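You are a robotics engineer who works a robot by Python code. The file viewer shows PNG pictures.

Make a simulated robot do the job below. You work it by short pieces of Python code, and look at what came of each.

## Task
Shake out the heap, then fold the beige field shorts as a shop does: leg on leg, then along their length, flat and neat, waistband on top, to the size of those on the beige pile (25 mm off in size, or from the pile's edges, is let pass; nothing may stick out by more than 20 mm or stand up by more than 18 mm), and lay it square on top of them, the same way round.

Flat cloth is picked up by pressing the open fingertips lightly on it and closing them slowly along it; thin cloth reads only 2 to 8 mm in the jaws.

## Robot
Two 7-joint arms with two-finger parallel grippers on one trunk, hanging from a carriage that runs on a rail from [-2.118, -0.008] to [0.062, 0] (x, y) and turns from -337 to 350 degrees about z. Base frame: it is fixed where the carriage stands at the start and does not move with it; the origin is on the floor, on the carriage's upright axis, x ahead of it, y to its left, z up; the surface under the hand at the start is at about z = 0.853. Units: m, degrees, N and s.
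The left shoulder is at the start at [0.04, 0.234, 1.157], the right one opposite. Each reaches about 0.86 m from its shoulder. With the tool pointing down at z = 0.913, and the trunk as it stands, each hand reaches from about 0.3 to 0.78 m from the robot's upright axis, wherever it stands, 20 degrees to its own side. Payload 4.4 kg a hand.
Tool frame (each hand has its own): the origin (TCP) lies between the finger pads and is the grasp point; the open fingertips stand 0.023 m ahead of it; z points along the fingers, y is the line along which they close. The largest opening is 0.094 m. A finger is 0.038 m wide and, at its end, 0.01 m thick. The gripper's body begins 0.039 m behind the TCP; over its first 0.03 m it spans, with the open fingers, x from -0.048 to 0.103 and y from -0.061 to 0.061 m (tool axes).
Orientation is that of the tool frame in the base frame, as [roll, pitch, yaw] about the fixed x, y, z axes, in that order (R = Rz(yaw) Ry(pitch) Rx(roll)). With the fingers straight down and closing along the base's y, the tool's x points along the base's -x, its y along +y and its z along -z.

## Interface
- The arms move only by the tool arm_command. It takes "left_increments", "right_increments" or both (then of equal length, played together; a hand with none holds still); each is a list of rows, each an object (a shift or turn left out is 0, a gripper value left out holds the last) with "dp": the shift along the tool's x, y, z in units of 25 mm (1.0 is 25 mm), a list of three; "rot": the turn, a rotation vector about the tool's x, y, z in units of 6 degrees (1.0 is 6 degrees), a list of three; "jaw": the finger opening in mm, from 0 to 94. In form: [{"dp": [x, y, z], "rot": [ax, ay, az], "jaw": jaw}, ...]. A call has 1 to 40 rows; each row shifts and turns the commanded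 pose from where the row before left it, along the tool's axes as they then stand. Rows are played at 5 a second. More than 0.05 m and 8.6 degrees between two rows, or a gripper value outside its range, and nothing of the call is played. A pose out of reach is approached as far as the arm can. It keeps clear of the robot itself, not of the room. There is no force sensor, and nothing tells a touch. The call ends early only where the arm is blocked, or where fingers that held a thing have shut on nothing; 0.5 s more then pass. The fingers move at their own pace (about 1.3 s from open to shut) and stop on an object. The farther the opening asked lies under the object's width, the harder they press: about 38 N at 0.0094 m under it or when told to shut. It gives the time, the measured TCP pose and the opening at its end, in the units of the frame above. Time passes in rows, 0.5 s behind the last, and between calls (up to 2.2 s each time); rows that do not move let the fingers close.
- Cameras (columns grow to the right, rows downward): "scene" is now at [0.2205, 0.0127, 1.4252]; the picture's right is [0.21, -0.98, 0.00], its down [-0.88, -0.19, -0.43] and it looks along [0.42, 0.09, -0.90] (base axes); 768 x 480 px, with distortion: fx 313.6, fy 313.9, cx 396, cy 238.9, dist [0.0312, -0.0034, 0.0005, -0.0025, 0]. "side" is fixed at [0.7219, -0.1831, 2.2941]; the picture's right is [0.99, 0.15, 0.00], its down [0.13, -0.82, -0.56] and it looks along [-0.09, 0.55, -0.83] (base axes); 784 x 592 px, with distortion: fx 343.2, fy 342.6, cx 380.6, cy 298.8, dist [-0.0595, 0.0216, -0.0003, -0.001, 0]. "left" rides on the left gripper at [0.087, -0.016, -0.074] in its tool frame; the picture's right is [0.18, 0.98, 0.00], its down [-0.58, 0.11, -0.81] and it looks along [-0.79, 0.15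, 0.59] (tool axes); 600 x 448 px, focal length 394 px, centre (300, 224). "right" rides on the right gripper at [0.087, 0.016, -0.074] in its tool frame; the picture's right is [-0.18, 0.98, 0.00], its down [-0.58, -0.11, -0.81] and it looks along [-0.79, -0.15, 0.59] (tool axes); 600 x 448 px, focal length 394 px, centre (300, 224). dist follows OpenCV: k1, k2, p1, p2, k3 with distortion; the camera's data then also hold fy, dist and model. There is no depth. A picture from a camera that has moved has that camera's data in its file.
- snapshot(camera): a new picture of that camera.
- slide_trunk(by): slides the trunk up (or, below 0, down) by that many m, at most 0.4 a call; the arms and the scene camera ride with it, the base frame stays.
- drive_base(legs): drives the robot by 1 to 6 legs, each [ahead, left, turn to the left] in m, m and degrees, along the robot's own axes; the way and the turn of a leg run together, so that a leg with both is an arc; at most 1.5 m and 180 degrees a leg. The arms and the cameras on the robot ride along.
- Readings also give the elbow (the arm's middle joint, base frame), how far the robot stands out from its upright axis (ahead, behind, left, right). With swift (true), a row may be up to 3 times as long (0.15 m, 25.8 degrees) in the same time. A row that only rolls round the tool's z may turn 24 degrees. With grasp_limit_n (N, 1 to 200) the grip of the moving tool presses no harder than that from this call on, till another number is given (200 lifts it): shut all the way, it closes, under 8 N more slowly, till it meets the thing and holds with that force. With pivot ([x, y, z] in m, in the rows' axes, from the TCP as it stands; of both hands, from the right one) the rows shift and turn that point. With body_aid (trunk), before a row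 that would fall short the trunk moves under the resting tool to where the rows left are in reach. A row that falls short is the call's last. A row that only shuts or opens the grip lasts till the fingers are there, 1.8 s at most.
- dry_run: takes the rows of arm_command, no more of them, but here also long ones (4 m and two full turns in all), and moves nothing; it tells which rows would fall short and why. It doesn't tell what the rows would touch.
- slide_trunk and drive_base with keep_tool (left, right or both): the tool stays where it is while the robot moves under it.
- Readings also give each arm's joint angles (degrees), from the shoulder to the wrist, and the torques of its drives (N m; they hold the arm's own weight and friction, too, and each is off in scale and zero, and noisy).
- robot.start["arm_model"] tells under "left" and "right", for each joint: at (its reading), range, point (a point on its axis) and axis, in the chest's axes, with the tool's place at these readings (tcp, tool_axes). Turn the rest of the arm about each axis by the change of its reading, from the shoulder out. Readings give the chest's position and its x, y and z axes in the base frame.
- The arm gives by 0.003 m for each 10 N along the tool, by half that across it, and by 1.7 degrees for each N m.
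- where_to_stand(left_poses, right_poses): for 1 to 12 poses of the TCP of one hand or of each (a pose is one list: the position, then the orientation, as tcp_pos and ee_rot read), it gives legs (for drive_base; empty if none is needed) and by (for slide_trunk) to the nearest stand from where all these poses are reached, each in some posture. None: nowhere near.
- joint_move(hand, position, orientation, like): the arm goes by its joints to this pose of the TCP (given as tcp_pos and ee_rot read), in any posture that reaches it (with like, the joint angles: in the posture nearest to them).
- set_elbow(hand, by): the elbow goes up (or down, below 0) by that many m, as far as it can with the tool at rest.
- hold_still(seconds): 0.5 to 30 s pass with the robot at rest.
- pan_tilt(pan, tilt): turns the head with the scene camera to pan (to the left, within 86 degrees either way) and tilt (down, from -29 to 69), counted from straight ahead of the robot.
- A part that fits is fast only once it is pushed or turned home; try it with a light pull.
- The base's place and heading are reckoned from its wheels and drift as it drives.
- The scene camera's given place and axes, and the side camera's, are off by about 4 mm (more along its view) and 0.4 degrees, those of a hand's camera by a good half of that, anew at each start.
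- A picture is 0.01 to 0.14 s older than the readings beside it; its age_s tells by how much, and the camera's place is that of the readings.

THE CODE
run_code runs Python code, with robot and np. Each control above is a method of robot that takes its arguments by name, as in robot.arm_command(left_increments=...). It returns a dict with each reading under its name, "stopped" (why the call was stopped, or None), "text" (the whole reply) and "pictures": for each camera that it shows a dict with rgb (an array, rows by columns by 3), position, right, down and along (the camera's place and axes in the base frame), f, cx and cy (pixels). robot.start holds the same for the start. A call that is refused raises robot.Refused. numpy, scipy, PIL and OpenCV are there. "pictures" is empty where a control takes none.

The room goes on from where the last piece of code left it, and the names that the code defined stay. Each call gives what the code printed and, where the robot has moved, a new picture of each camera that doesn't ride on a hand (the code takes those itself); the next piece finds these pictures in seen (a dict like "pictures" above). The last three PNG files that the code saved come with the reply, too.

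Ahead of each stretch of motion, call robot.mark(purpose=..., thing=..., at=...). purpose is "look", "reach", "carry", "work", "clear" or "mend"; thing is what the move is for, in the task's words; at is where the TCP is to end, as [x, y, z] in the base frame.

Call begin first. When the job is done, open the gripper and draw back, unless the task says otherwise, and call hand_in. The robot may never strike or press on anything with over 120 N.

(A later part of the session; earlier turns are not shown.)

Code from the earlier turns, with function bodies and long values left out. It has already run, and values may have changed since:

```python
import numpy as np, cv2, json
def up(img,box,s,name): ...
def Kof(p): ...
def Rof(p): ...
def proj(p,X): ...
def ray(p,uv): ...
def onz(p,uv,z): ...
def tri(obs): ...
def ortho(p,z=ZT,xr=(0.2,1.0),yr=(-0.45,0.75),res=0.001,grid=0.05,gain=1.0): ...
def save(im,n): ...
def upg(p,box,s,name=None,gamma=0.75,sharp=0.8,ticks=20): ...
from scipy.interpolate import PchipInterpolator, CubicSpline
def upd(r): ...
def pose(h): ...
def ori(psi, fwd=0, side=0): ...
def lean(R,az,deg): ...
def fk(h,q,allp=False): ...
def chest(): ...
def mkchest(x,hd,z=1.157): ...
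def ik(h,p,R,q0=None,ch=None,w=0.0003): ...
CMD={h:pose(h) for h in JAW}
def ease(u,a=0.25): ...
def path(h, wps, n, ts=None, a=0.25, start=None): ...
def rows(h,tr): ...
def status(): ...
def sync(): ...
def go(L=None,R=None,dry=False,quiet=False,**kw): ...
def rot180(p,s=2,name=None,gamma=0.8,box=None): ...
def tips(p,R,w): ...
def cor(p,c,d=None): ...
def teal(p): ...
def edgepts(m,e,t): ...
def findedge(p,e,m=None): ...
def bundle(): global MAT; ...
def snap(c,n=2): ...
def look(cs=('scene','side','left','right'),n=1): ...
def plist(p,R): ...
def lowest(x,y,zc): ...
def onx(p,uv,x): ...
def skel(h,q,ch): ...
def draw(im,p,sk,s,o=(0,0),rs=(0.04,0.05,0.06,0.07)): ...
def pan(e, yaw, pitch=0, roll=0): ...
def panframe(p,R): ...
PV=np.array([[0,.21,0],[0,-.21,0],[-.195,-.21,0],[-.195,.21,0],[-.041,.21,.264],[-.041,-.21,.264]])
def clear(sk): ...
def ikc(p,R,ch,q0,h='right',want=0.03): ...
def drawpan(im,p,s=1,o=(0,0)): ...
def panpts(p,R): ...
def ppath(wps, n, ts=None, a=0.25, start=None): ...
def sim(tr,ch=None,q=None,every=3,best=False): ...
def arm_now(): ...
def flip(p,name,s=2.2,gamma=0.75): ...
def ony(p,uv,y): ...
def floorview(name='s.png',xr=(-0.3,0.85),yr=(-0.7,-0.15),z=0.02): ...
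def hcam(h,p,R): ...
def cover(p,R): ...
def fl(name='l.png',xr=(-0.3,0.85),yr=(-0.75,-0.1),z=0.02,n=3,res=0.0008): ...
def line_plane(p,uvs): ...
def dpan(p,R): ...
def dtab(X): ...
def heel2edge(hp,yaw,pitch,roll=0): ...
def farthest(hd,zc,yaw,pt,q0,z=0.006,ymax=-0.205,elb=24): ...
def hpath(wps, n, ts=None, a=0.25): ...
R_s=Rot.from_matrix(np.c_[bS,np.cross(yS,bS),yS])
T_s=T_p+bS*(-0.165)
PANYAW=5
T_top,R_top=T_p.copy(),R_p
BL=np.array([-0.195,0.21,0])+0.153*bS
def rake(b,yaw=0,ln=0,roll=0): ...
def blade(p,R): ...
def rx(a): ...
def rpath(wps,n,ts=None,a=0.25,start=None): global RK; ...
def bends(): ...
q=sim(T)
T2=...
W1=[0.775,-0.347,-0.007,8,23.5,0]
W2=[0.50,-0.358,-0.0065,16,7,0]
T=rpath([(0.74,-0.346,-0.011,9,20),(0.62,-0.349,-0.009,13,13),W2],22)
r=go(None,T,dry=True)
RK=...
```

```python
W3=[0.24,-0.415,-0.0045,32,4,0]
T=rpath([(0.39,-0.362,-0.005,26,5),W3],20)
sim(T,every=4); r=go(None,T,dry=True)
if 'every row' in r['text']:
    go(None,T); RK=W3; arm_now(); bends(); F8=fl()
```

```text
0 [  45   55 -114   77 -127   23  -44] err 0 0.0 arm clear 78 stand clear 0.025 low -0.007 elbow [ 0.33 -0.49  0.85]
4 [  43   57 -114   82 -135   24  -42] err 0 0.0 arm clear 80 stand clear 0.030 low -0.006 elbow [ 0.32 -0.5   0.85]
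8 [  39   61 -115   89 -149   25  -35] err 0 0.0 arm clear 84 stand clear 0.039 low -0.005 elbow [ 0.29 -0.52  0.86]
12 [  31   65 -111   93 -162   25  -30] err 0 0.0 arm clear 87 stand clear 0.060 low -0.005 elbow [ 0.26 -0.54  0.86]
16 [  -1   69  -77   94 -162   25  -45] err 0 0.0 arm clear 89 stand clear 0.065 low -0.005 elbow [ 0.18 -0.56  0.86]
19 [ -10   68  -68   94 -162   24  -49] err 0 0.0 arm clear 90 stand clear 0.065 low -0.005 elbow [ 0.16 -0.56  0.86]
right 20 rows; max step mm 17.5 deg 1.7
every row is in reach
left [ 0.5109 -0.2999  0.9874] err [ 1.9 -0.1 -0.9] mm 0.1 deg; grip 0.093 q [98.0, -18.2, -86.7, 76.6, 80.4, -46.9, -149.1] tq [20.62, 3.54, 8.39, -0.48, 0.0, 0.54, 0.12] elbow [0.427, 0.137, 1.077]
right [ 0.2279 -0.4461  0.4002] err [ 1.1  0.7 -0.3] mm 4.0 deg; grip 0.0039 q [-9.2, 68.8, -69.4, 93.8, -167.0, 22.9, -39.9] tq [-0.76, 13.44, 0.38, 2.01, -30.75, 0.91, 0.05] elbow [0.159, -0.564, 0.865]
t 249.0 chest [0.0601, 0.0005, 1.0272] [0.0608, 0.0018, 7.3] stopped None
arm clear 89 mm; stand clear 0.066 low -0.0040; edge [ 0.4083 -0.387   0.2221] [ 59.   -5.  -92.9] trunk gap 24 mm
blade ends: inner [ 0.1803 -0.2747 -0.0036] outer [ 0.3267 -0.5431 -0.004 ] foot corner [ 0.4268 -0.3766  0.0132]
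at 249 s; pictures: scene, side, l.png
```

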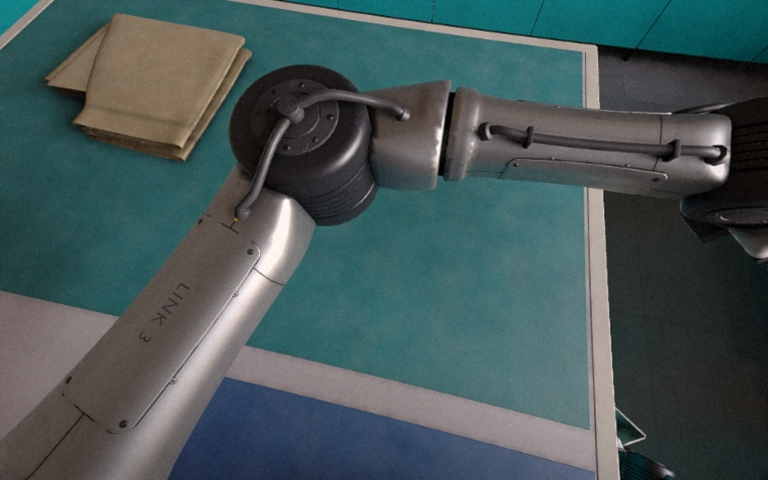

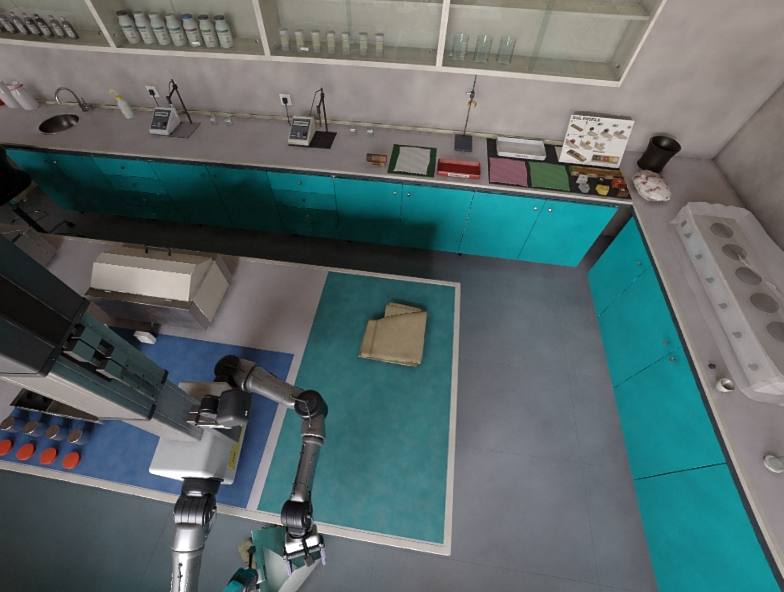

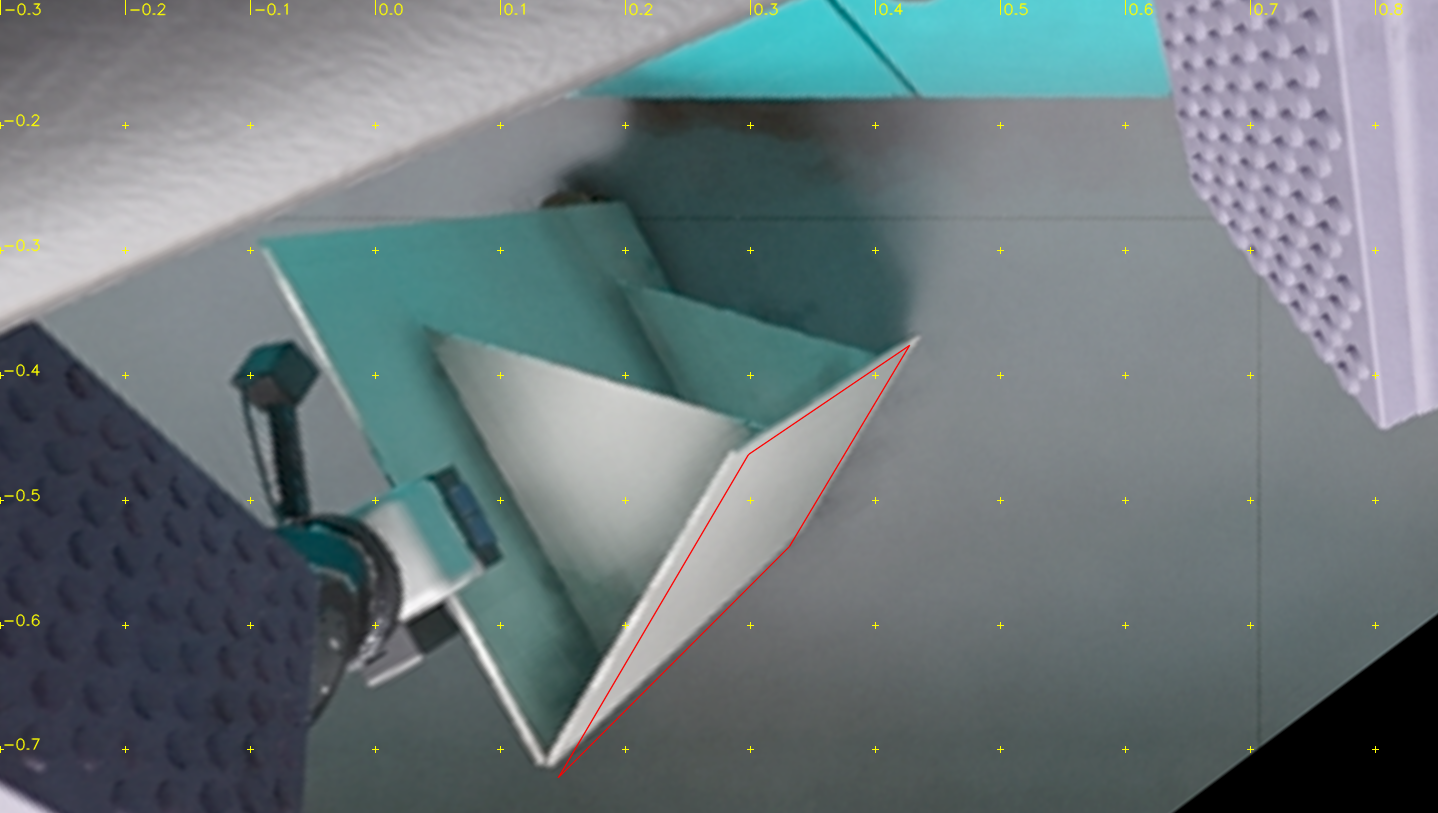

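```python
W4=[0.52,-0.44,0.16,10,5,0]
T=rpath([(0.29,-0.405,0.012,28,3),W4],13)
sim(T,every=3); r=go(None,T,dry=True)
if 'every row' in r['text']:
    robot.mark(purpose='mend',thing='back the rake off the gathered shorts',at=list(T[-1][0]))
    go(None,T); RK=W4; arm_now(); bends(); F9=fl(); G9=floorview()
```

```text
0 [  -6   69  -72   94 -162   25  -47] err 0 0.0 arm clear 89 stand clear 0.066 low -0.003 elbow [ 0.17 -0.56  0.87]
3 [   2   70  -71   97 -145   32  -56] err 0 0.0 arm clear 91 stand clear 0.079 low 0.022 elbow [ 0.19 -0.56  0.87]
6 [   9   72  -64   98 -129   40  -63] err 0 0.0 arm clear 93 stand clear 0.074 low 0.068 elbow [ 0.21 -0.57  0.89]
9 [  15   74  -58   97 -118   48  -68] err 0 0.0 arm clear 97 stand clear 0.077 low 0.128 elbow [ 0.23 -0.57  0.9 ]
12 [  17   75  -55   96 -114   52  -70] err 0 0.0 arm clear 99 stand clear 0.072 low 0.160 elbow [ 0.23 -0.57  0.92]
right 13 rows; max step mm 31.9 deg 2.4
every row is in reach
left [ 0.5094 -0.3002  0.9874] err [ 0.4 -0.4 -0.9] mm 0.1 deg; grip 0.093 q [98.0, -18.2, -86.7, 76.6, 80.4, -46.9, -149.1] tq [21.02, 3.37, 8.49, -0.13, -0.12, 0.58, 0.13] elbow [0.426, 0.137, 1.078]
right [ 0.4885 -0.4659  0.5637] err [-0.4 -0.1 -0.8] mm 0.4 deg; grip 0.0028 q [22.9, 75.6, -62.1, 95.6, -113.5, 49.8, -68.2] tq [9.93, 13.9, 7.82, 3.43, -0.15, 0.0, -0.2] elbow [0.236, -0.572, 0.923]
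t 252.3 chest [0.0586, 0.0003, 1.0277] [0.0608, 0.0018, 7.3] stopped None
arm clear 100 mm; stand clear 0.072 low 0.1581; edge [ 0.6767 -0.4686  0.384 ] [ 40.6  -4.3 -93. ] trunk gap 25 mm
blade ends: inner [ 0.4939 -0.2925  0.1581] outer [ 0.548  -0.5933  0.1603] foot corner [ 0.6957 -0.4668  0.1748]
at 252 s; pictures: scene, side, l.png, s.png
```

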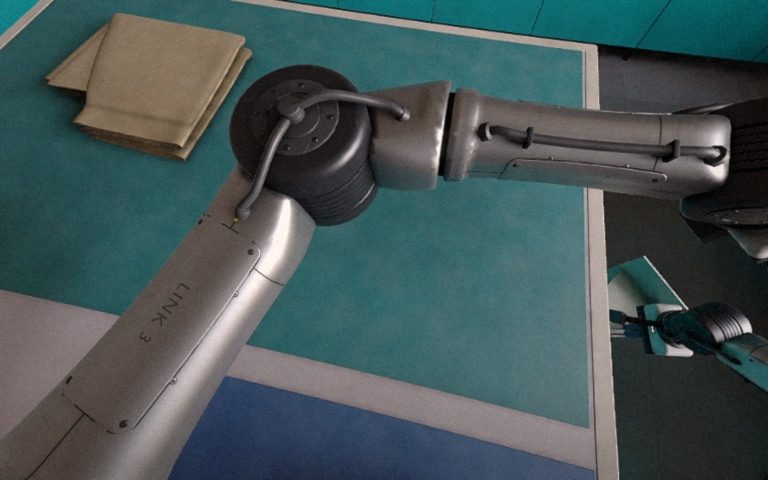

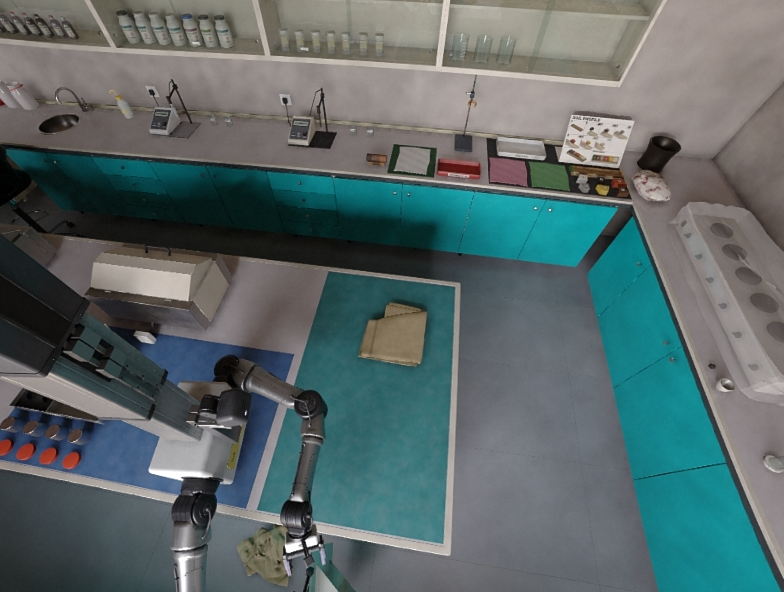

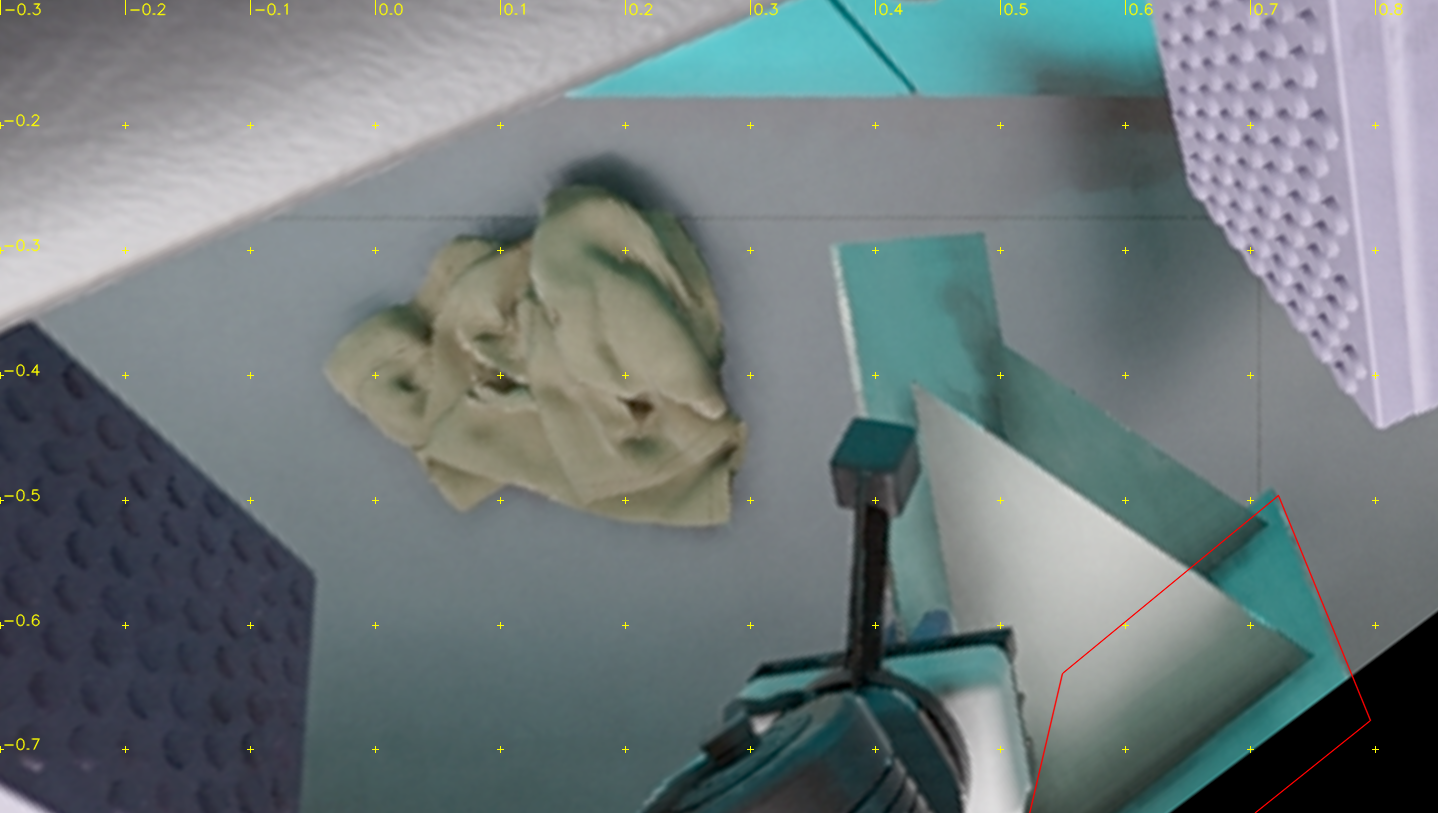

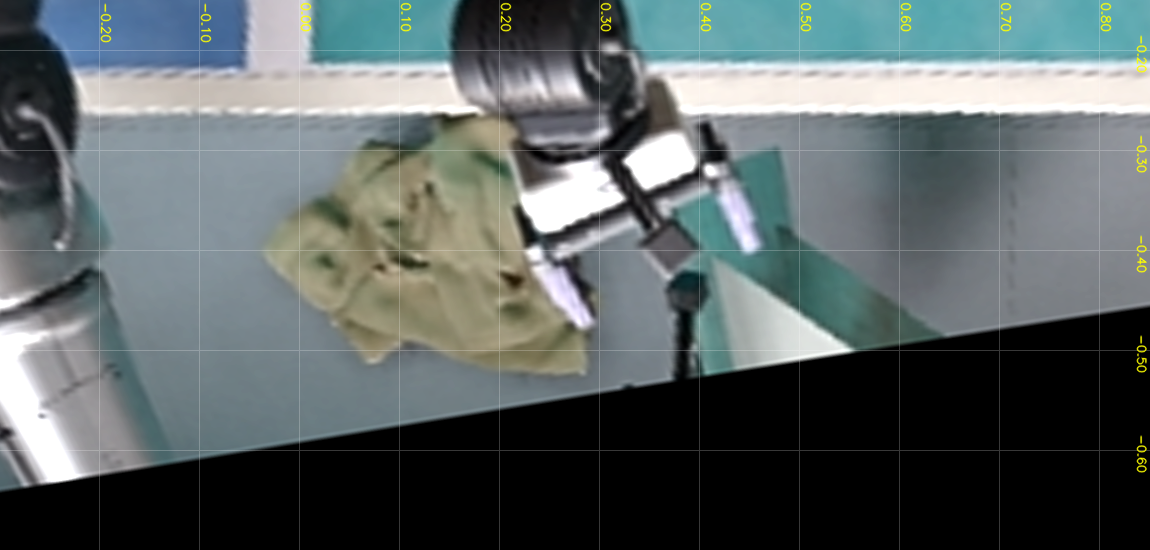

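```python
import inspect
status()
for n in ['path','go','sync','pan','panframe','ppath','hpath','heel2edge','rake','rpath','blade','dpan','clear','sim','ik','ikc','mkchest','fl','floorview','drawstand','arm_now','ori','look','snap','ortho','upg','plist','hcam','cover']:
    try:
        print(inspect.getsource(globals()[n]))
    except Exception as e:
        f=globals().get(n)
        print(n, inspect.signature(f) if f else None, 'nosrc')
```

```text
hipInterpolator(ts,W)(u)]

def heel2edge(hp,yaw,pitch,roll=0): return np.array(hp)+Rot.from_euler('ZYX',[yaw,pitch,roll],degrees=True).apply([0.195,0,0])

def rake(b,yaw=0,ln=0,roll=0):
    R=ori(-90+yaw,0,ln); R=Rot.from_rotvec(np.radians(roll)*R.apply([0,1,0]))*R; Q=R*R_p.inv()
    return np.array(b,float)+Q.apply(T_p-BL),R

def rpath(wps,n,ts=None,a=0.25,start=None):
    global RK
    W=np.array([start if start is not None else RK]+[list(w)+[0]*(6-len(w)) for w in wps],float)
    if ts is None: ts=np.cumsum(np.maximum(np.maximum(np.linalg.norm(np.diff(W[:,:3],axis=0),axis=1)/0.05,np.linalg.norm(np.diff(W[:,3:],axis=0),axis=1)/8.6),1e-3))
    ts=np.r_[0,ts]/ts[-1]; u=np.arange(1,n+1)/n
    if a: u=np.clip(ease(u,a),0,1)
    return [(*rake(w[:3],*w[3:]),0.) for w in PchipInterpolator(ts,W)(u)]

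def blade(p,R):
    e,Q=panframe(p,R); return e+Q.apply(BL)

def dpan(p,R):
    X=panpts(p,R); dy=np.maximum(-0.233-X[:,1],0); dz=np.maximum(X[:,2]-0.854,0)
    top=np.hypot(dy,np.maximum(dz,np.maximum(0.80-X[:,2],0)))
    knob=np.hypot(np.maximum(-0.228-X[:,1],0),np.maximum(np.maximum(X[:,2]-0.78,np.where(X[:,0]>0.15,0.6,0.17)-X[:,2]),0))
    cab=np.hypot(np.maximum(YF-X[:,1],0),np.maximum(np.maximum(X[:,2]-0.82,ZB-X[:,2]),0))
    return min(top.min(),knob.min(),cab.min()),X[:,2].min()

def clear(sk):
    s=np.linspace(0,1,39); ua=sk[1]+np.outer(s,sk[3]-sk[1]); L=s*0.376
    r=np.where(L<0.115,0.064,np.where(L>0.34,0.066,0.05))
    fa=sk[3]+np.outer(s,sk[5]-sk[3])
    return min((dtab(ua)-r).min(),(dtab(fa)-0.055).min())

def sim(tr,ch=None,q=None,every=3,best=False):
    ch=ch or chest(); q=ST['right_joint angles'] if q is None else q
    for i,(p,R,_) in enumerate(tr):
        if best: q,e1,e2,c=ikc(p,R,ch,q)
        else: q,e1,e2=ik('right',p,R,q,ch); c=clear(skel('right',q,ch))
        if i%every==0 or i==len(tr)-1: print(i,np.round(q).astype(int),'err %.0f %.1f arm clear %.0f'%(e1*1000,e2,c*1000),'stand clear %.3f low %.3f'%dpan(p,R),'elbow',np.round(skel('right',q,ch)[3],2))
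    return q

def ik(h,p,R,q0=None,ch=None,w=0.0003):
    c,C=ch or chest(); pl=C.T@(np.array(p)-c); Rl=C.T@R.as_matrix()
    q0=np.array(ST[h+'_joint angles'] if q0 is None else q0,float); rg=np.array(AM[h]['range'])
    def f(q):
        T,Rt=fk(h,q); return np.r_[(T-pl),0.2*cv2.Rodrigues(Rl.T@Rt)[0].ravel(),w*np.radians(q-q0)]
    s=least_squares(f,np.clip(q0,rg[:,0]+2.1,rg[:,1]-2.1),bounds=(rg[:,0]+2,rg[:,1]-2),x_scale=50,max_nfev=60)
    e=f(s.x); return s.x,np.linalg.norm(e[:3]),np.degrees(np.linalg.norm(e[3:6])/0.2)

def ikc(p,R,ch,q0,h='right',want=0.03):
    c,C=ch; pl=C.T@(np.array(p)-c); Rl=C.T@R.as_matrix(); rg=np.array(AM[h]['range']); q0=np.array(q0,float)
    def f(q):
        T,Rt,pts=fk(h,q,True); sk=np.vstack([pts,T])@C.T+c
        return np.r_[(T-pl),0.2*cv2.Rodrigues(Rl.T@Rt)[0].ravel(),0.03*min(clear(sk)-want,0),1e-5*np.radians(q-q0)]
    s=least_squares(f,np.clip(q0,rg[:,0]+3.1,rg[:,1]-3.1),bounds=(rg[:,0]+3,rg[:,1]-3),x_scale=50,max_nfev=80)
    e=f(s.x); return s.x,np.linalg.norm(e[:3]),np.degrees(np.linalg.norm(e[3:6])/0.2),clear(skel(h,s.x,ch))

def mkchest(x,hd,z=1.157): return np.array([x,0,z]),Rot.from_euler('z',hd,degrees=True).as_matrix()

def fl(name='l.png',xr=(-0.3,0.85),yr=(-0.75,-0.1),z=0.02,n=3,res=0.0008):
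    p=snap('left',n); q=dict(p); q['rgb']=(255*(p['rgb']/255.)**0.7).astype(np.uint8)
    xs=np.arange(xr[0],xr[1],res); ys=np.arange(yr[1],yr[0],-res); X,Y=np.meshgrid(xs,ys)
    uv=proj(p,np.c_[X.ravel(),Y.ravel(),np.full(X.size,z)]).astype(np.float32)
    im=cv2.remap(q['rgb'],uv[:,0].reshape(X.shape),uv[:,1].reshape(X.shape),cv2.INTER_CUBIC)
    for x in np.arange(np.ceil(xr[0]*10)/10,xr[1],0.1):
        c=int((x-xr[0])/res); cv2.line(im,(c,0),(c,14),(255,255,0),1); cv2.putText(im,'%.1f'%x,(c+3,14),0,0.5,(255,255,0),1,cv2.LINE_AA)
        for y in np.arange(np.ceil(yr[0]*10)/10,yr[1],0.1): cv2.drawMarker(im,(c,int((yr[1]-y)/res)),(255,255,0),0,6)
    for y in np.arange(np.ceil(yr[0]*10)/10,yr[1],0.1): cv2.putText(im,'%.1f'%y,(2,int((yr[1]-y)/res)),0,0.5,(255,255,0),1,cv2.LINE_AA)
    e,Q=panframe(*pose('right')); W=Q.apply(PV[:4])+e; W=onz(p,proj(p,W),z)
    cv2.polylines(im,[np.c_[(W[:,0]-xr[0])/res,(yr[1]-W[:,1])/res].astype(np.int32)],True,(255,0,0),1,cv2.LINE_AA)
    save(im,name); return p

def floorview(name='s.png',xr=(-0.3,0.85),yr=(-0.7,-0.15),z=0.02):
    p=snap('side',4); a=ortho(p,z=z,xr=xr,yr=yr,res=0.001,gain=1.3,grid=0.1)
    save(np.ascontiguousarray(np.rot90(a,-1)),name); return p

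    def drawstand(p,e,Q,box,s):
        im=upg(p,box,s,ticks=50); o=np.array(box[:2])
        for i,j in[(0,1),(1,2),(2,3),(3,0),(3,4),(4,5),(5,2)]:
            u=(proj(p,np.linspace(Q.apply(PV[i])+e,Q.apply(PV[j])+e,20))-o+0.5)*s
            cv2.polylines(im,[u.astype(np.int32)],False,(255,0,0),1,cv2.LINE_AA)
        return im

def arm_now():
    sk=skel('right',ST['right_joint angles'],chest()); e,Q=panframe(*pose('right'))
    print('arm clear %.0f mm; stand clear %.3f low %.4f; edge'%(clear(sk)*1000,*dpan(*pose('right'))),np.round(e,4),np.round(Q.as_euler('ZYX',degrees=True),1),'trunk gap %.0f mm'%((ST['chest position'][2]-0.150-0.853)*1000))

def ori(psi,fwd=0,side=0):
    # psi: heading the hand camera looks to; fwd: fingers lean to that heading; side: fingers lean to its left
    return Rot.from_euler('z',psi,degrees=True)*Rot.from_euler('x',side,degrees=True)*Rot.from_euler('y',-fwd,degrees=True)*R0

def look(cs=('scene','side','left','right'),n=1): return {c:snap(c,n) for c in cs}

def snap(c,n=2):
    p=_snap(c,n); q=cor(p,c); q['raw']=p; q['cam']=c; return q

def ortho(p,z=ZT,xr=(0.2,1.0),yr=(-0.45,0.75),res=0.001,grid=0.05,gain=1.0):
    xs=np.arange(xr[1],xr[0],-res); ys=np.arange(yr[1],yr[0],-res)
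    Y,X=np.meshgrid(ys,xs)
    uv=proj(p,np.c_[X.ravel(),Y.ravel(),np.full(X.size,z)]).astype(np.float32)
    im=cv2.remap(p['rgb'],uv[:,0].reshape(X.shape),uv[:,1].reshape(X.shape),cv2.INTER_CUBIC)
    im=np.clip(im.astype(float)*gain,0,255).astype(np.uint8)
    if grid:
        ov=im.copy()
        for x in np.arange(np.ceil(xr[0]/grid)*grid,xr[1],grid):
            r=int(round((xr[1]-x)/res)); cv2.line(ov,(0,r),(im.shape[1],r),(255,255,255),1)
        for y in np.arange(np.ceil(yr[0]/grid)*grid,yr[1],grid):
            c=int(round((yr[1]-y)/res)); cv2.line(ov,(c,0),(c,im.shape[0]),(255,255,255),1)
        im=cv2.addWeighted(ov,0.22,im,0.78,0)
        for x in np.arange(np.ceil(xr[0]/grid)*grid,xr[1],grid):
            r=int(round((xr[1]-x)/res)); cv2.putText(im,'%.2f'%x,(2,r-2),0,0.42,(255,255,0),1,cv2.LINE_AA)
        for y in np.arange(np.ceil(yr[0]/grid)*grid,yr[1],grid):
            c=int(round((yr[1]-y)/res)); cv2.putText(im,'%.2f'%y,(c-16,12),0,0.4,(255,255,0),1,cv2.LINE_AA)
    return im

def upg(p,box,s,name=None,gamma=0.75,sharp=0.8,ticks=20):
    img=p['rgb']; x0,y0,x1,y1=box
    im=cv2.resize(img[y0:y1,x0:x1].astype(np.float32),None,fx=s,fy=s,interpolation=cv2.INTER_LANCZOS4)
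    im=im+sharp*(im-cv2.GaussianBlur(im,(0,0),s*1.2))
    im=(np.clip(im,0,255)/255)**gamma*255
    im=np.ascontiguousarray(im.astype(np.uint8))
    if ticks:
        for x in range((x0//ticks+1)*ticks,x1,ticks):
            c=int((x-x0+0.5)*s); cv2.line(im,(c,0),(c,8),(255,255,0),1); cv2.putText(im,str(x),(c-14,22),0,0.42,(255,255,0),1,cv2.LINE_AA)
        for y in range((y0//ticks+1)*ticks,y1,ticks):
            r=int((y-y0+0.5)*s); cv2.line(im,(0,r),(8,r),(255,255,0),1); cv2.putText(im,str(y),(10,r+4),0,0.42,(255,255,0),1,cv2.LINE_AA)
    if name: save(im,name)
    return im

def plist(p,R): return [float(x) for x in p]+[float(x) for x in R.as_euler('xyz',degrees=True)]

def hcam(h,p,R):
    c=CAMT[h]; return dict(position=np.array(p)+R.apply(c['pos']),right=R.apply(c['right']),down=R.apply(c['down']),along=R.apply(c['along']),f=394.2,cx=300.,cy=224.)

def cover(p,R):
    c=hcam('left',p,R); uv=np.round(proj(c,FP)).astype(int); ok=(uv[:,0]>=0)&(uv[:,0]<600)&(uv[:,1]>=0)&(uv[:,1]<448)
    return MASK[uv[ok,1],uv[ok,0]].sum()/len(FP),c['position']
at 252 s; pictures: none, as the robot has not moved
```

```python
status()
print(PV,BL,T_top,R_top.as_euler('xyz',degrees=True),T_s,R_s.as_euler('xyz',degrees=True),PANYAW)
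pl=fl(); ps=floorview(); pr=snap('right',2); save(pr['rgb'],'r.png')
```

```text
left [ 0.5094 -0.3002  0.9874] err [ 0.4 -0.4 -0.9] mm 0.1 deg; grip 0.093 q [98.0, -18.2, -86.7, 76.6, 80.4, -46.9, -149.1] tq [21.02, 3.37, 8.49, -0.13, -0.12, 0.58, 0.13] elbow [0.426, 0.137, 1.078]
right [ 0.4885 -0.4659  0.5637] err [-0.4 -0.1 -0.8] mm 0.4 deg; grip 0.0028 q [22.9, 75.6, -62.1, 95.6, -113.5, 49.8, -68.2] tq [9.93, 13.9, 7.82, 3.43, -0.15, 0.0, -0.2] elbow [0.236, -0.572, 0.923]
t 252.3 chest [0.0586, 0.0003, 1.0277] [0.0608, 0.0018, 7.3] stopped None
[[ 0.     0.21   0.   ]
 [ 0.    -0.21   0.   ]
 [-0.195 -0.21   0.   ]
 [-0.195  0.21   0.   ]
 [-0.041  0.21   0.264]
 [-0.041 -0.21   0.264]] [-0.11743261  0.21        0.13187987] [-0.0437 -0.0009  0.2567] [149.5   0.  -90. ] [-0.12735111 -0.196       0.11447661] [-90.         -59.53735996   0.        ] -12
at 252 s; pictures: l.png, s.png, r.png
```

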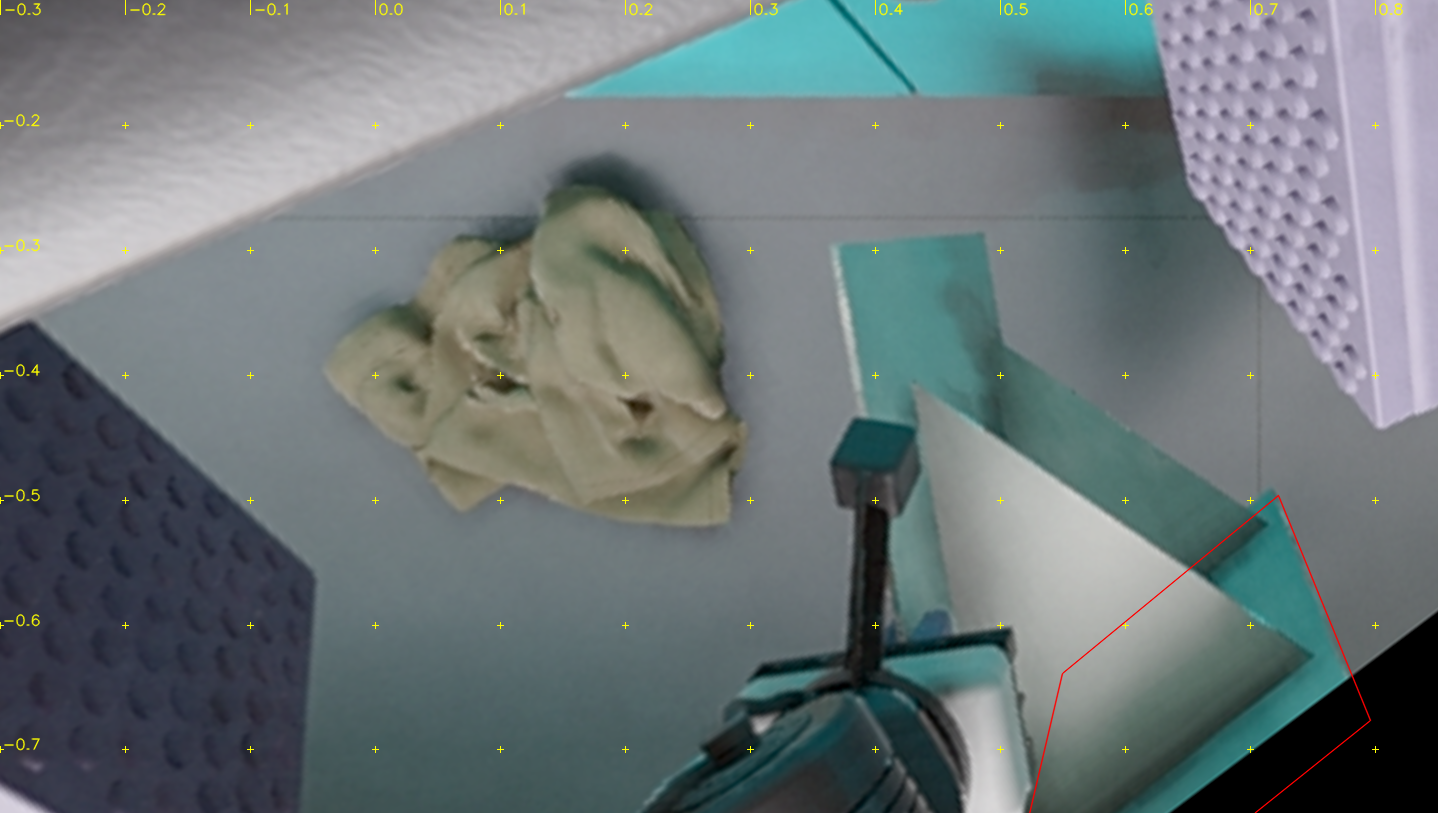

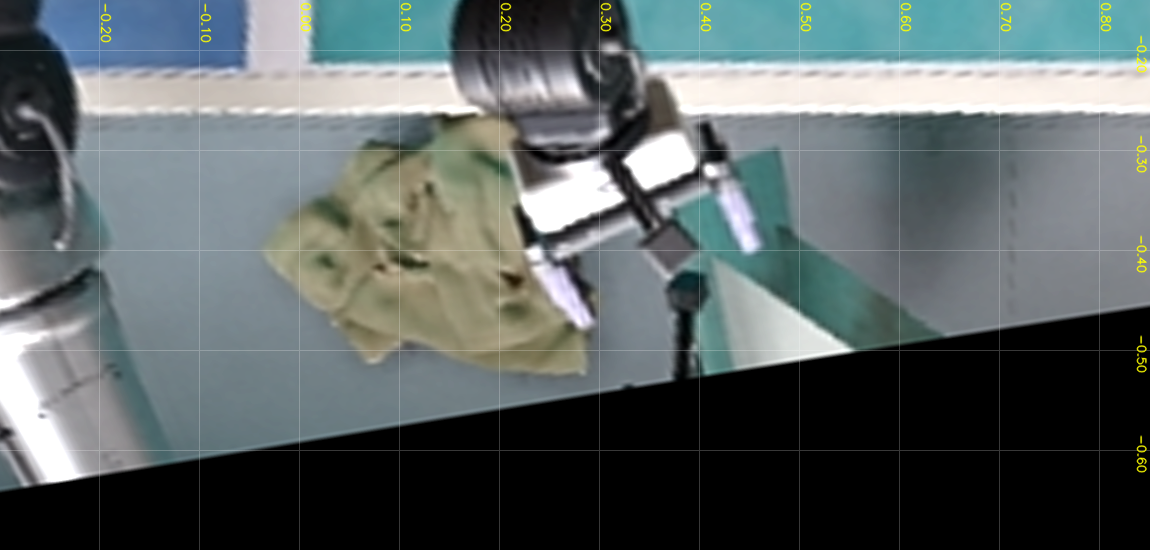

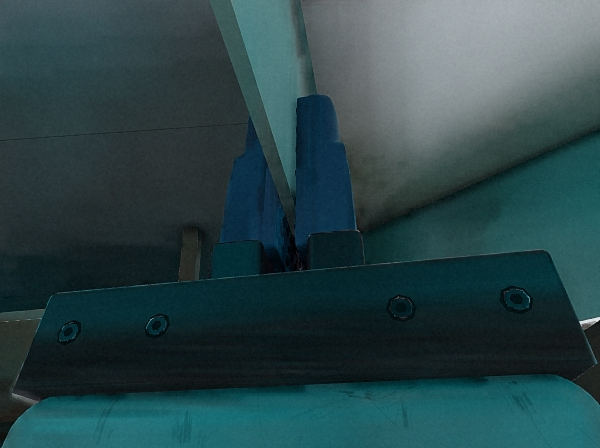

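```python
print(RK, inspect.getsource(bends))
w=[[0.44,-0.37,0.08,30,10,0],[0.37,-0.335,0.01,42,13,0],[0.35,-0.328,-0.002,44,13,0],[0.25,-0.328,-0.003,46,13,0],[0.235,-0.39,-0.003,52,10,0]]
tr=rpath(w,30)
q=sim(tr,every=2)
go(R=tr,dry=True);
```

```text
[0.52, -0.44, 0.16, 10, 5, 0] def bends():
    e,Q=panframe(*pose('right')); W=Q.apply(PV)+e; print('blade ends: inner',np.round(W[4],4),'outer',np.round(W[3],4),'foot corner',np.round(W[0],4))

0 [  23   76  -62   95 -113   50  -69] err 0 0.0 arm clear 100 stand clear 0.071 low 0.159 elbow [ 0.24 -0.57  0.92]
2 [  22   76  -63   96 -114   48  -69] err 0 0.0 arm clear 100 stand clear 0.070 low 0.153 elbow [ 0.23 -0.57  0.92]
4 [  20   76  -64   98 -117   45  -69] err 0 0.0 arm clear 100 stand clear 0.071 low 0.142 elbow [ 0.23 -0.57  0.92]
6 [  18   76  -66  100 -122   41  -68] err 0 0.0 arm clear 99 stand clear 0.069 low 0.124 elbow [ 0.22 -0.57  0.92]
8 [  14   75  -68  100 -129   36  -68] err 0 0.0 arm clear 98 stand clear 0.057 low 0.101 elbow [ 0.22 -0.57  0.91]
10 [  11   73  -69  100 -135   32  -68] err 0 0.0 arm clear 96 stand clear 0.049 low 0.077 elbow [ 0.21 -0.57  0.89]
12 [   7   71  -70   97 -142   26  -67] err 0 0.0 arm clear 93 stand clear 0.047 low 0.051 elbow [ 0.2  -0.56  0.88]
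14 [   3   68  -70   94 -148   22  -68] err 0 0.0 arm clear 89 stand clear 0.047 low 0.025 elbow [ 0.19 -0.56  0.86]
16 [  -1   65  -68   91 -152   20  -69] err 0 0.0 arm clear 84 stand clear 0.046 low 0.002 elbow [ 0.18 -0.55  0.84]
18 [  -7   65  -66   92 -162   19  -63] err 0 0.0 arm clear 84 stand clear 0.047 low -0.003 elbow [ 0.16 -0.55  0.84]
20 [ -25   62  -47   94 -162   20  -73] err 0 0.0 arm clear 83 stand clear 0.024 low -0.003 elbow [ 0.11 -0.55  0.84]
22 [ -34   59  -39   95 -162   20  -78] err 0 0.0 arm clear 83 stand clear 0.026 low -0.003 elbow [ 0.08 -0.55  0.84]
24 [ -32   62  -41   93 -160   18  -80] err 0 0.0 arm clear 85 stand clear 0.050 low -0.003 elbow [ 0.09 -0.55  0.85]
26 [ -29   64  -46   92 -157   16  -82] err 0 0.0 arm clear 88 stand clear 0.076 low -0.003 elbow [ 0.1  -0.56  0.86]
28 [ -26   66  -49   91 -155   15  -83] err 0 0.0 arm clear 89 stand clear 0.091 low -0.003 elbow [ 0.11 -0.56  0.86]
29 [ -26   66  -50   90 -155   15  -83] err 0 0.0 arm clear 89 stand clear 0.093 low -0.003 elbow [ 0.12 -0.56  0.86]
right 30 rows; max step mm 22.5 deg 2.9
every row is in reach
at 252 s; pictures: scene, side
```

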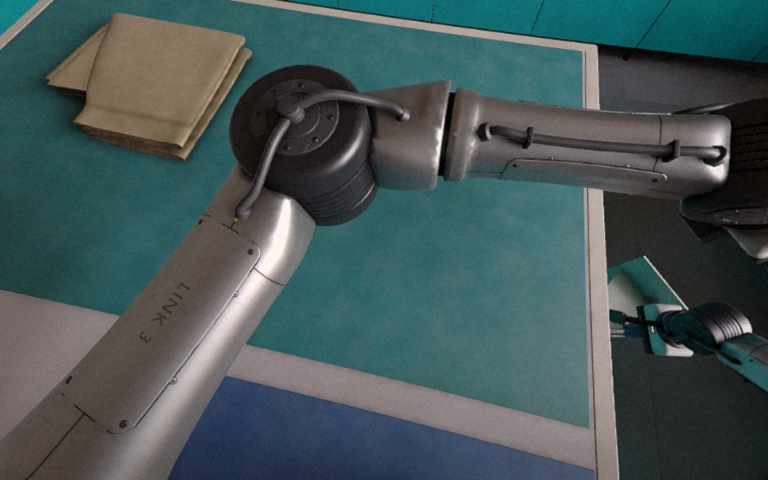

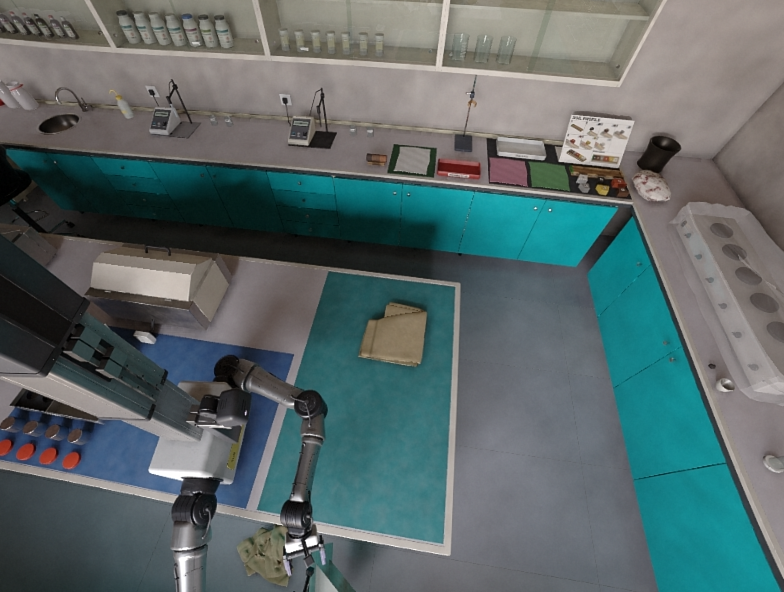

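```python
for ln in [0,4,8]:
    print('lean',ln)
    w=[[0.44,-0.37,0.08,28,ln,0],[0.37,-0.335,0.01,40,ln,0],[0.35,-0.332,-0.002,42,ln,0],[0.26,-0.335,-0.003,44,ln,0],[0.24,-0.39,-0.003,50,ln,0]]
    tr=rpath(w,30)
    q=sim(tr,every=4)
```

```text
lean 0
0 [  23   75  -62   95 -113   50  -69] err 0 0.0 arm clear 100 stand clear 0.071 low 0.159 elbow [ 0.24 -0.57  0.92]
4 [  23   73  -63   95 -115   52  -71] err 0 0.0 arm clear 97 stand clear 0.064 low 0.143 elbow [ 0.24 -0.56  0.91]
8 [  22   67  -65   94 -120   54  -74] err 0 0.0 arm clear 89 stand clear 0.055 low 0.103 elbow [ 0.25 -0.55  0.87]
12 [  19   62  -68   94 -129   51  -76] err 0 0.0 arm clear 81 stand clear 0.035 low 0.056 elbow [ 0.25 -0.53  0.84]
16 [  14   58  -71   92 -137   47  -76] err 0 0.0 arm clear 67 stand clear 0.027 low 0.008 elbow [ 0.23 -0.52  0.81]
20 [   8   60  -75   98 -149   44  -67] err 0 0.0 arm clear 65 stand clear 0.030 low -0.003 elbow [ 0.21 -0.53  0.82]
24 [   4   63  -77  100 -155   40  -64] err 0 0.0 arm clear 80 stand clear 0.019 low -0.003 elbow [ 0.19 -0.54  0.83]
28 [   4   66  -78   97 -154   35  -69] err 0 0.0 arm clear 85 stand clear 0.063 low -0.003 elbow [ 0.19 -0.55  0.85]
29 [   4   66  -78   97 -154   35  -69] err 0 0.0 arm clear 85 stand clear 0.065 low -0.003 elbow [ 0.19 -0.55  0.85]
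lean 4
0 [  23   76  -62   95 -113   50  -69] err 0 0.0 arm clear 100 stand clear 0.071 low 0.159 elbow [ 0.24 -0.57  0.92]
4 [  22   74  -63   96 -116   49  -70] err 0 0.0 arm clear 99 stand clear 0.067 low 0.142 elbow [ 0.24 -0.57  0.91]
8 [  19   71  -66   98 -123   47  -71] err 0 0.0 arm clear 94 stand clear 0.056 low 0.103 elbow [ 0.23 -0.56  0.89]
12 [  15   66  -69   97 -132   43  -72] err 0 0.0 arm clear 87 stand clear 0.038 low 0.056 elbow [ 0.23 -0.55  0.86]
16 [  11   62  -72   94 -141   39  -73] err 0 0.0 arm clear 78 stand clear 0.032 low 0.008 elbow [ 0.22 -0.53  0.83]
20 [   5   63  -76   98 -155   36  -62] err 0 0.0 arm clear 80 stand clear 0.036 low -0.003 elbow [ 0.19 -0.54  0.83]
24 [  -1   65  -75   99 -162   32  -60] err 0 0.0 arm clear 84 stand clear 0.029 low -0.003 elbow [ 0.18 -0.55  0.84]
28 [  -1   68  -77   96 -161   26  -64] err 0 0.0 arm clear 88 stand clear 0.073 low -0.003 elbow [ 0.18 -0.56  0.86]
29 [  -1   68  -77   96 -161   26  -64] err 0 0.0 arm clear 88 stand clear 0.075 low -0.003 elbow [ 0.18 -0.56  0.86]
lean 8
0 [  23   76  -62   95 -113   50  -69] err 0 0.0 arm clear 100 stand clear 0.071 low 0.159 elbow [ 0.24 -0.57  0.92]
4 [  21   76  -64   98 -117   46  -68] err 0 0.0 arm clear 100 stand clear 0.069 low 0.142 elbow [ 0.23 -0.57  0.92]
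8 [  16   74  -67  100 -128   39  -67] err 0 0.0 arm clear 97 stand clear 0.056 low 0.103 elbow [ 0.22 -0.57  0.9 ]
12 [  12   69  -71   98 -137   35  -68] err 0 0.0 arm clear 91 stand clear 0.041 low 0.056 elbow [ 0.22 -0.56  0.87]
16 [   8   64  -74   94 -146   31  -69] err 0 0.0 arm clear 83 stand clear 0.037 low 0.008 elbow [ 0.21 -0.54  0.84]
20 [  -2   65  -72   97 -162   28  -58] err 0 0.0 arm clear 83 stand clear 0.031 low -0.003 elbow [ 0.18 -0.55  0.84]
24 [ -21   64  -53   97 -162   26  -70] err 0 0.0 arm clear 85 stand clear 0.039 low -0.003 elbow [ 0.12 -0.56  0.85]
28 [ -19   67  -57   93 -159   19  -74] err 0 0.0 arm clear 89 stand clear 0.082 low -0.003 elbow [ 0.13 -0.56  0.86]
29 [ -19   67  -57   93 -159   19  -74] err 0 0.0 arm clear 89 stand clear 0.084 low -0.003 elbow [ 0.13 -0.56  0.86]
at 252 s; pictures: none, as the robot has not moved
```

```python
w=[[0.44,-0.37,0.08,28,1,0],[0.375,-0.335,0.015,39,0,0],[0.365,-0.33,-0.001,41,0,0]]
tr=rpath(w,14); r=go(R=tr,dry=True)
if 'every row' in r['text']:
    robot.mark(purpose='mend',thing='beige field shorts on the floor',at=[float(v) for v in tr[-1][0]])
    go(R=tr); RK=list(w[-1]); arm_now(); bends(); fl(); floorview();
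```

```text
right 14 rows; max step mm 23.2 deg 3.3
every row is in reach
left [ 0.5096 -0.3005  0.9874] err [ 0.6 -0.7 -0.9] mm 0.0 deg; grip 0.093 q [97.9, -18.2, -86.8, 76.6, 80.3, -46.9, -149.1] tq [20.66, 3.76, 8.47, -0.44, -0.07, 0.66, 0.09] elbow [0.427, 0.137, 1.078]
right [ 0.378  -0.346   0.4041] err [-0.3 -1.1 -0.9] mm 0.1 deg; grip 0.0028 q [15.7, 57.0, -74.2, 90.6, -137.9, 45.5, -75.4] tq [8.07, 9.65, 4.98, 5.85, -0.04, -0.06, -0.11] elbow [0.238, -0.513, 0.81]
t 255.5 chest [0.0589, 0.0001, 1.0283] [0.0608, 0.0018, 7.3] stopped None
arm clear 63 mm; stand clear 0.024 low -0.0019; edge [ 0.5273 -0.2614  0.2084] [ 71.5  -0.1 -90.1] trunk gap 25 mm
blade ends: inner [ 0.2642 -0.2161 -0.0019] outer [ 0.4656 -0.4461 -0.0019] foot corner [ 0.5276 -0.2612 -0.0016]
at 255 s; pictures: scene, side, l.png, s.png
```

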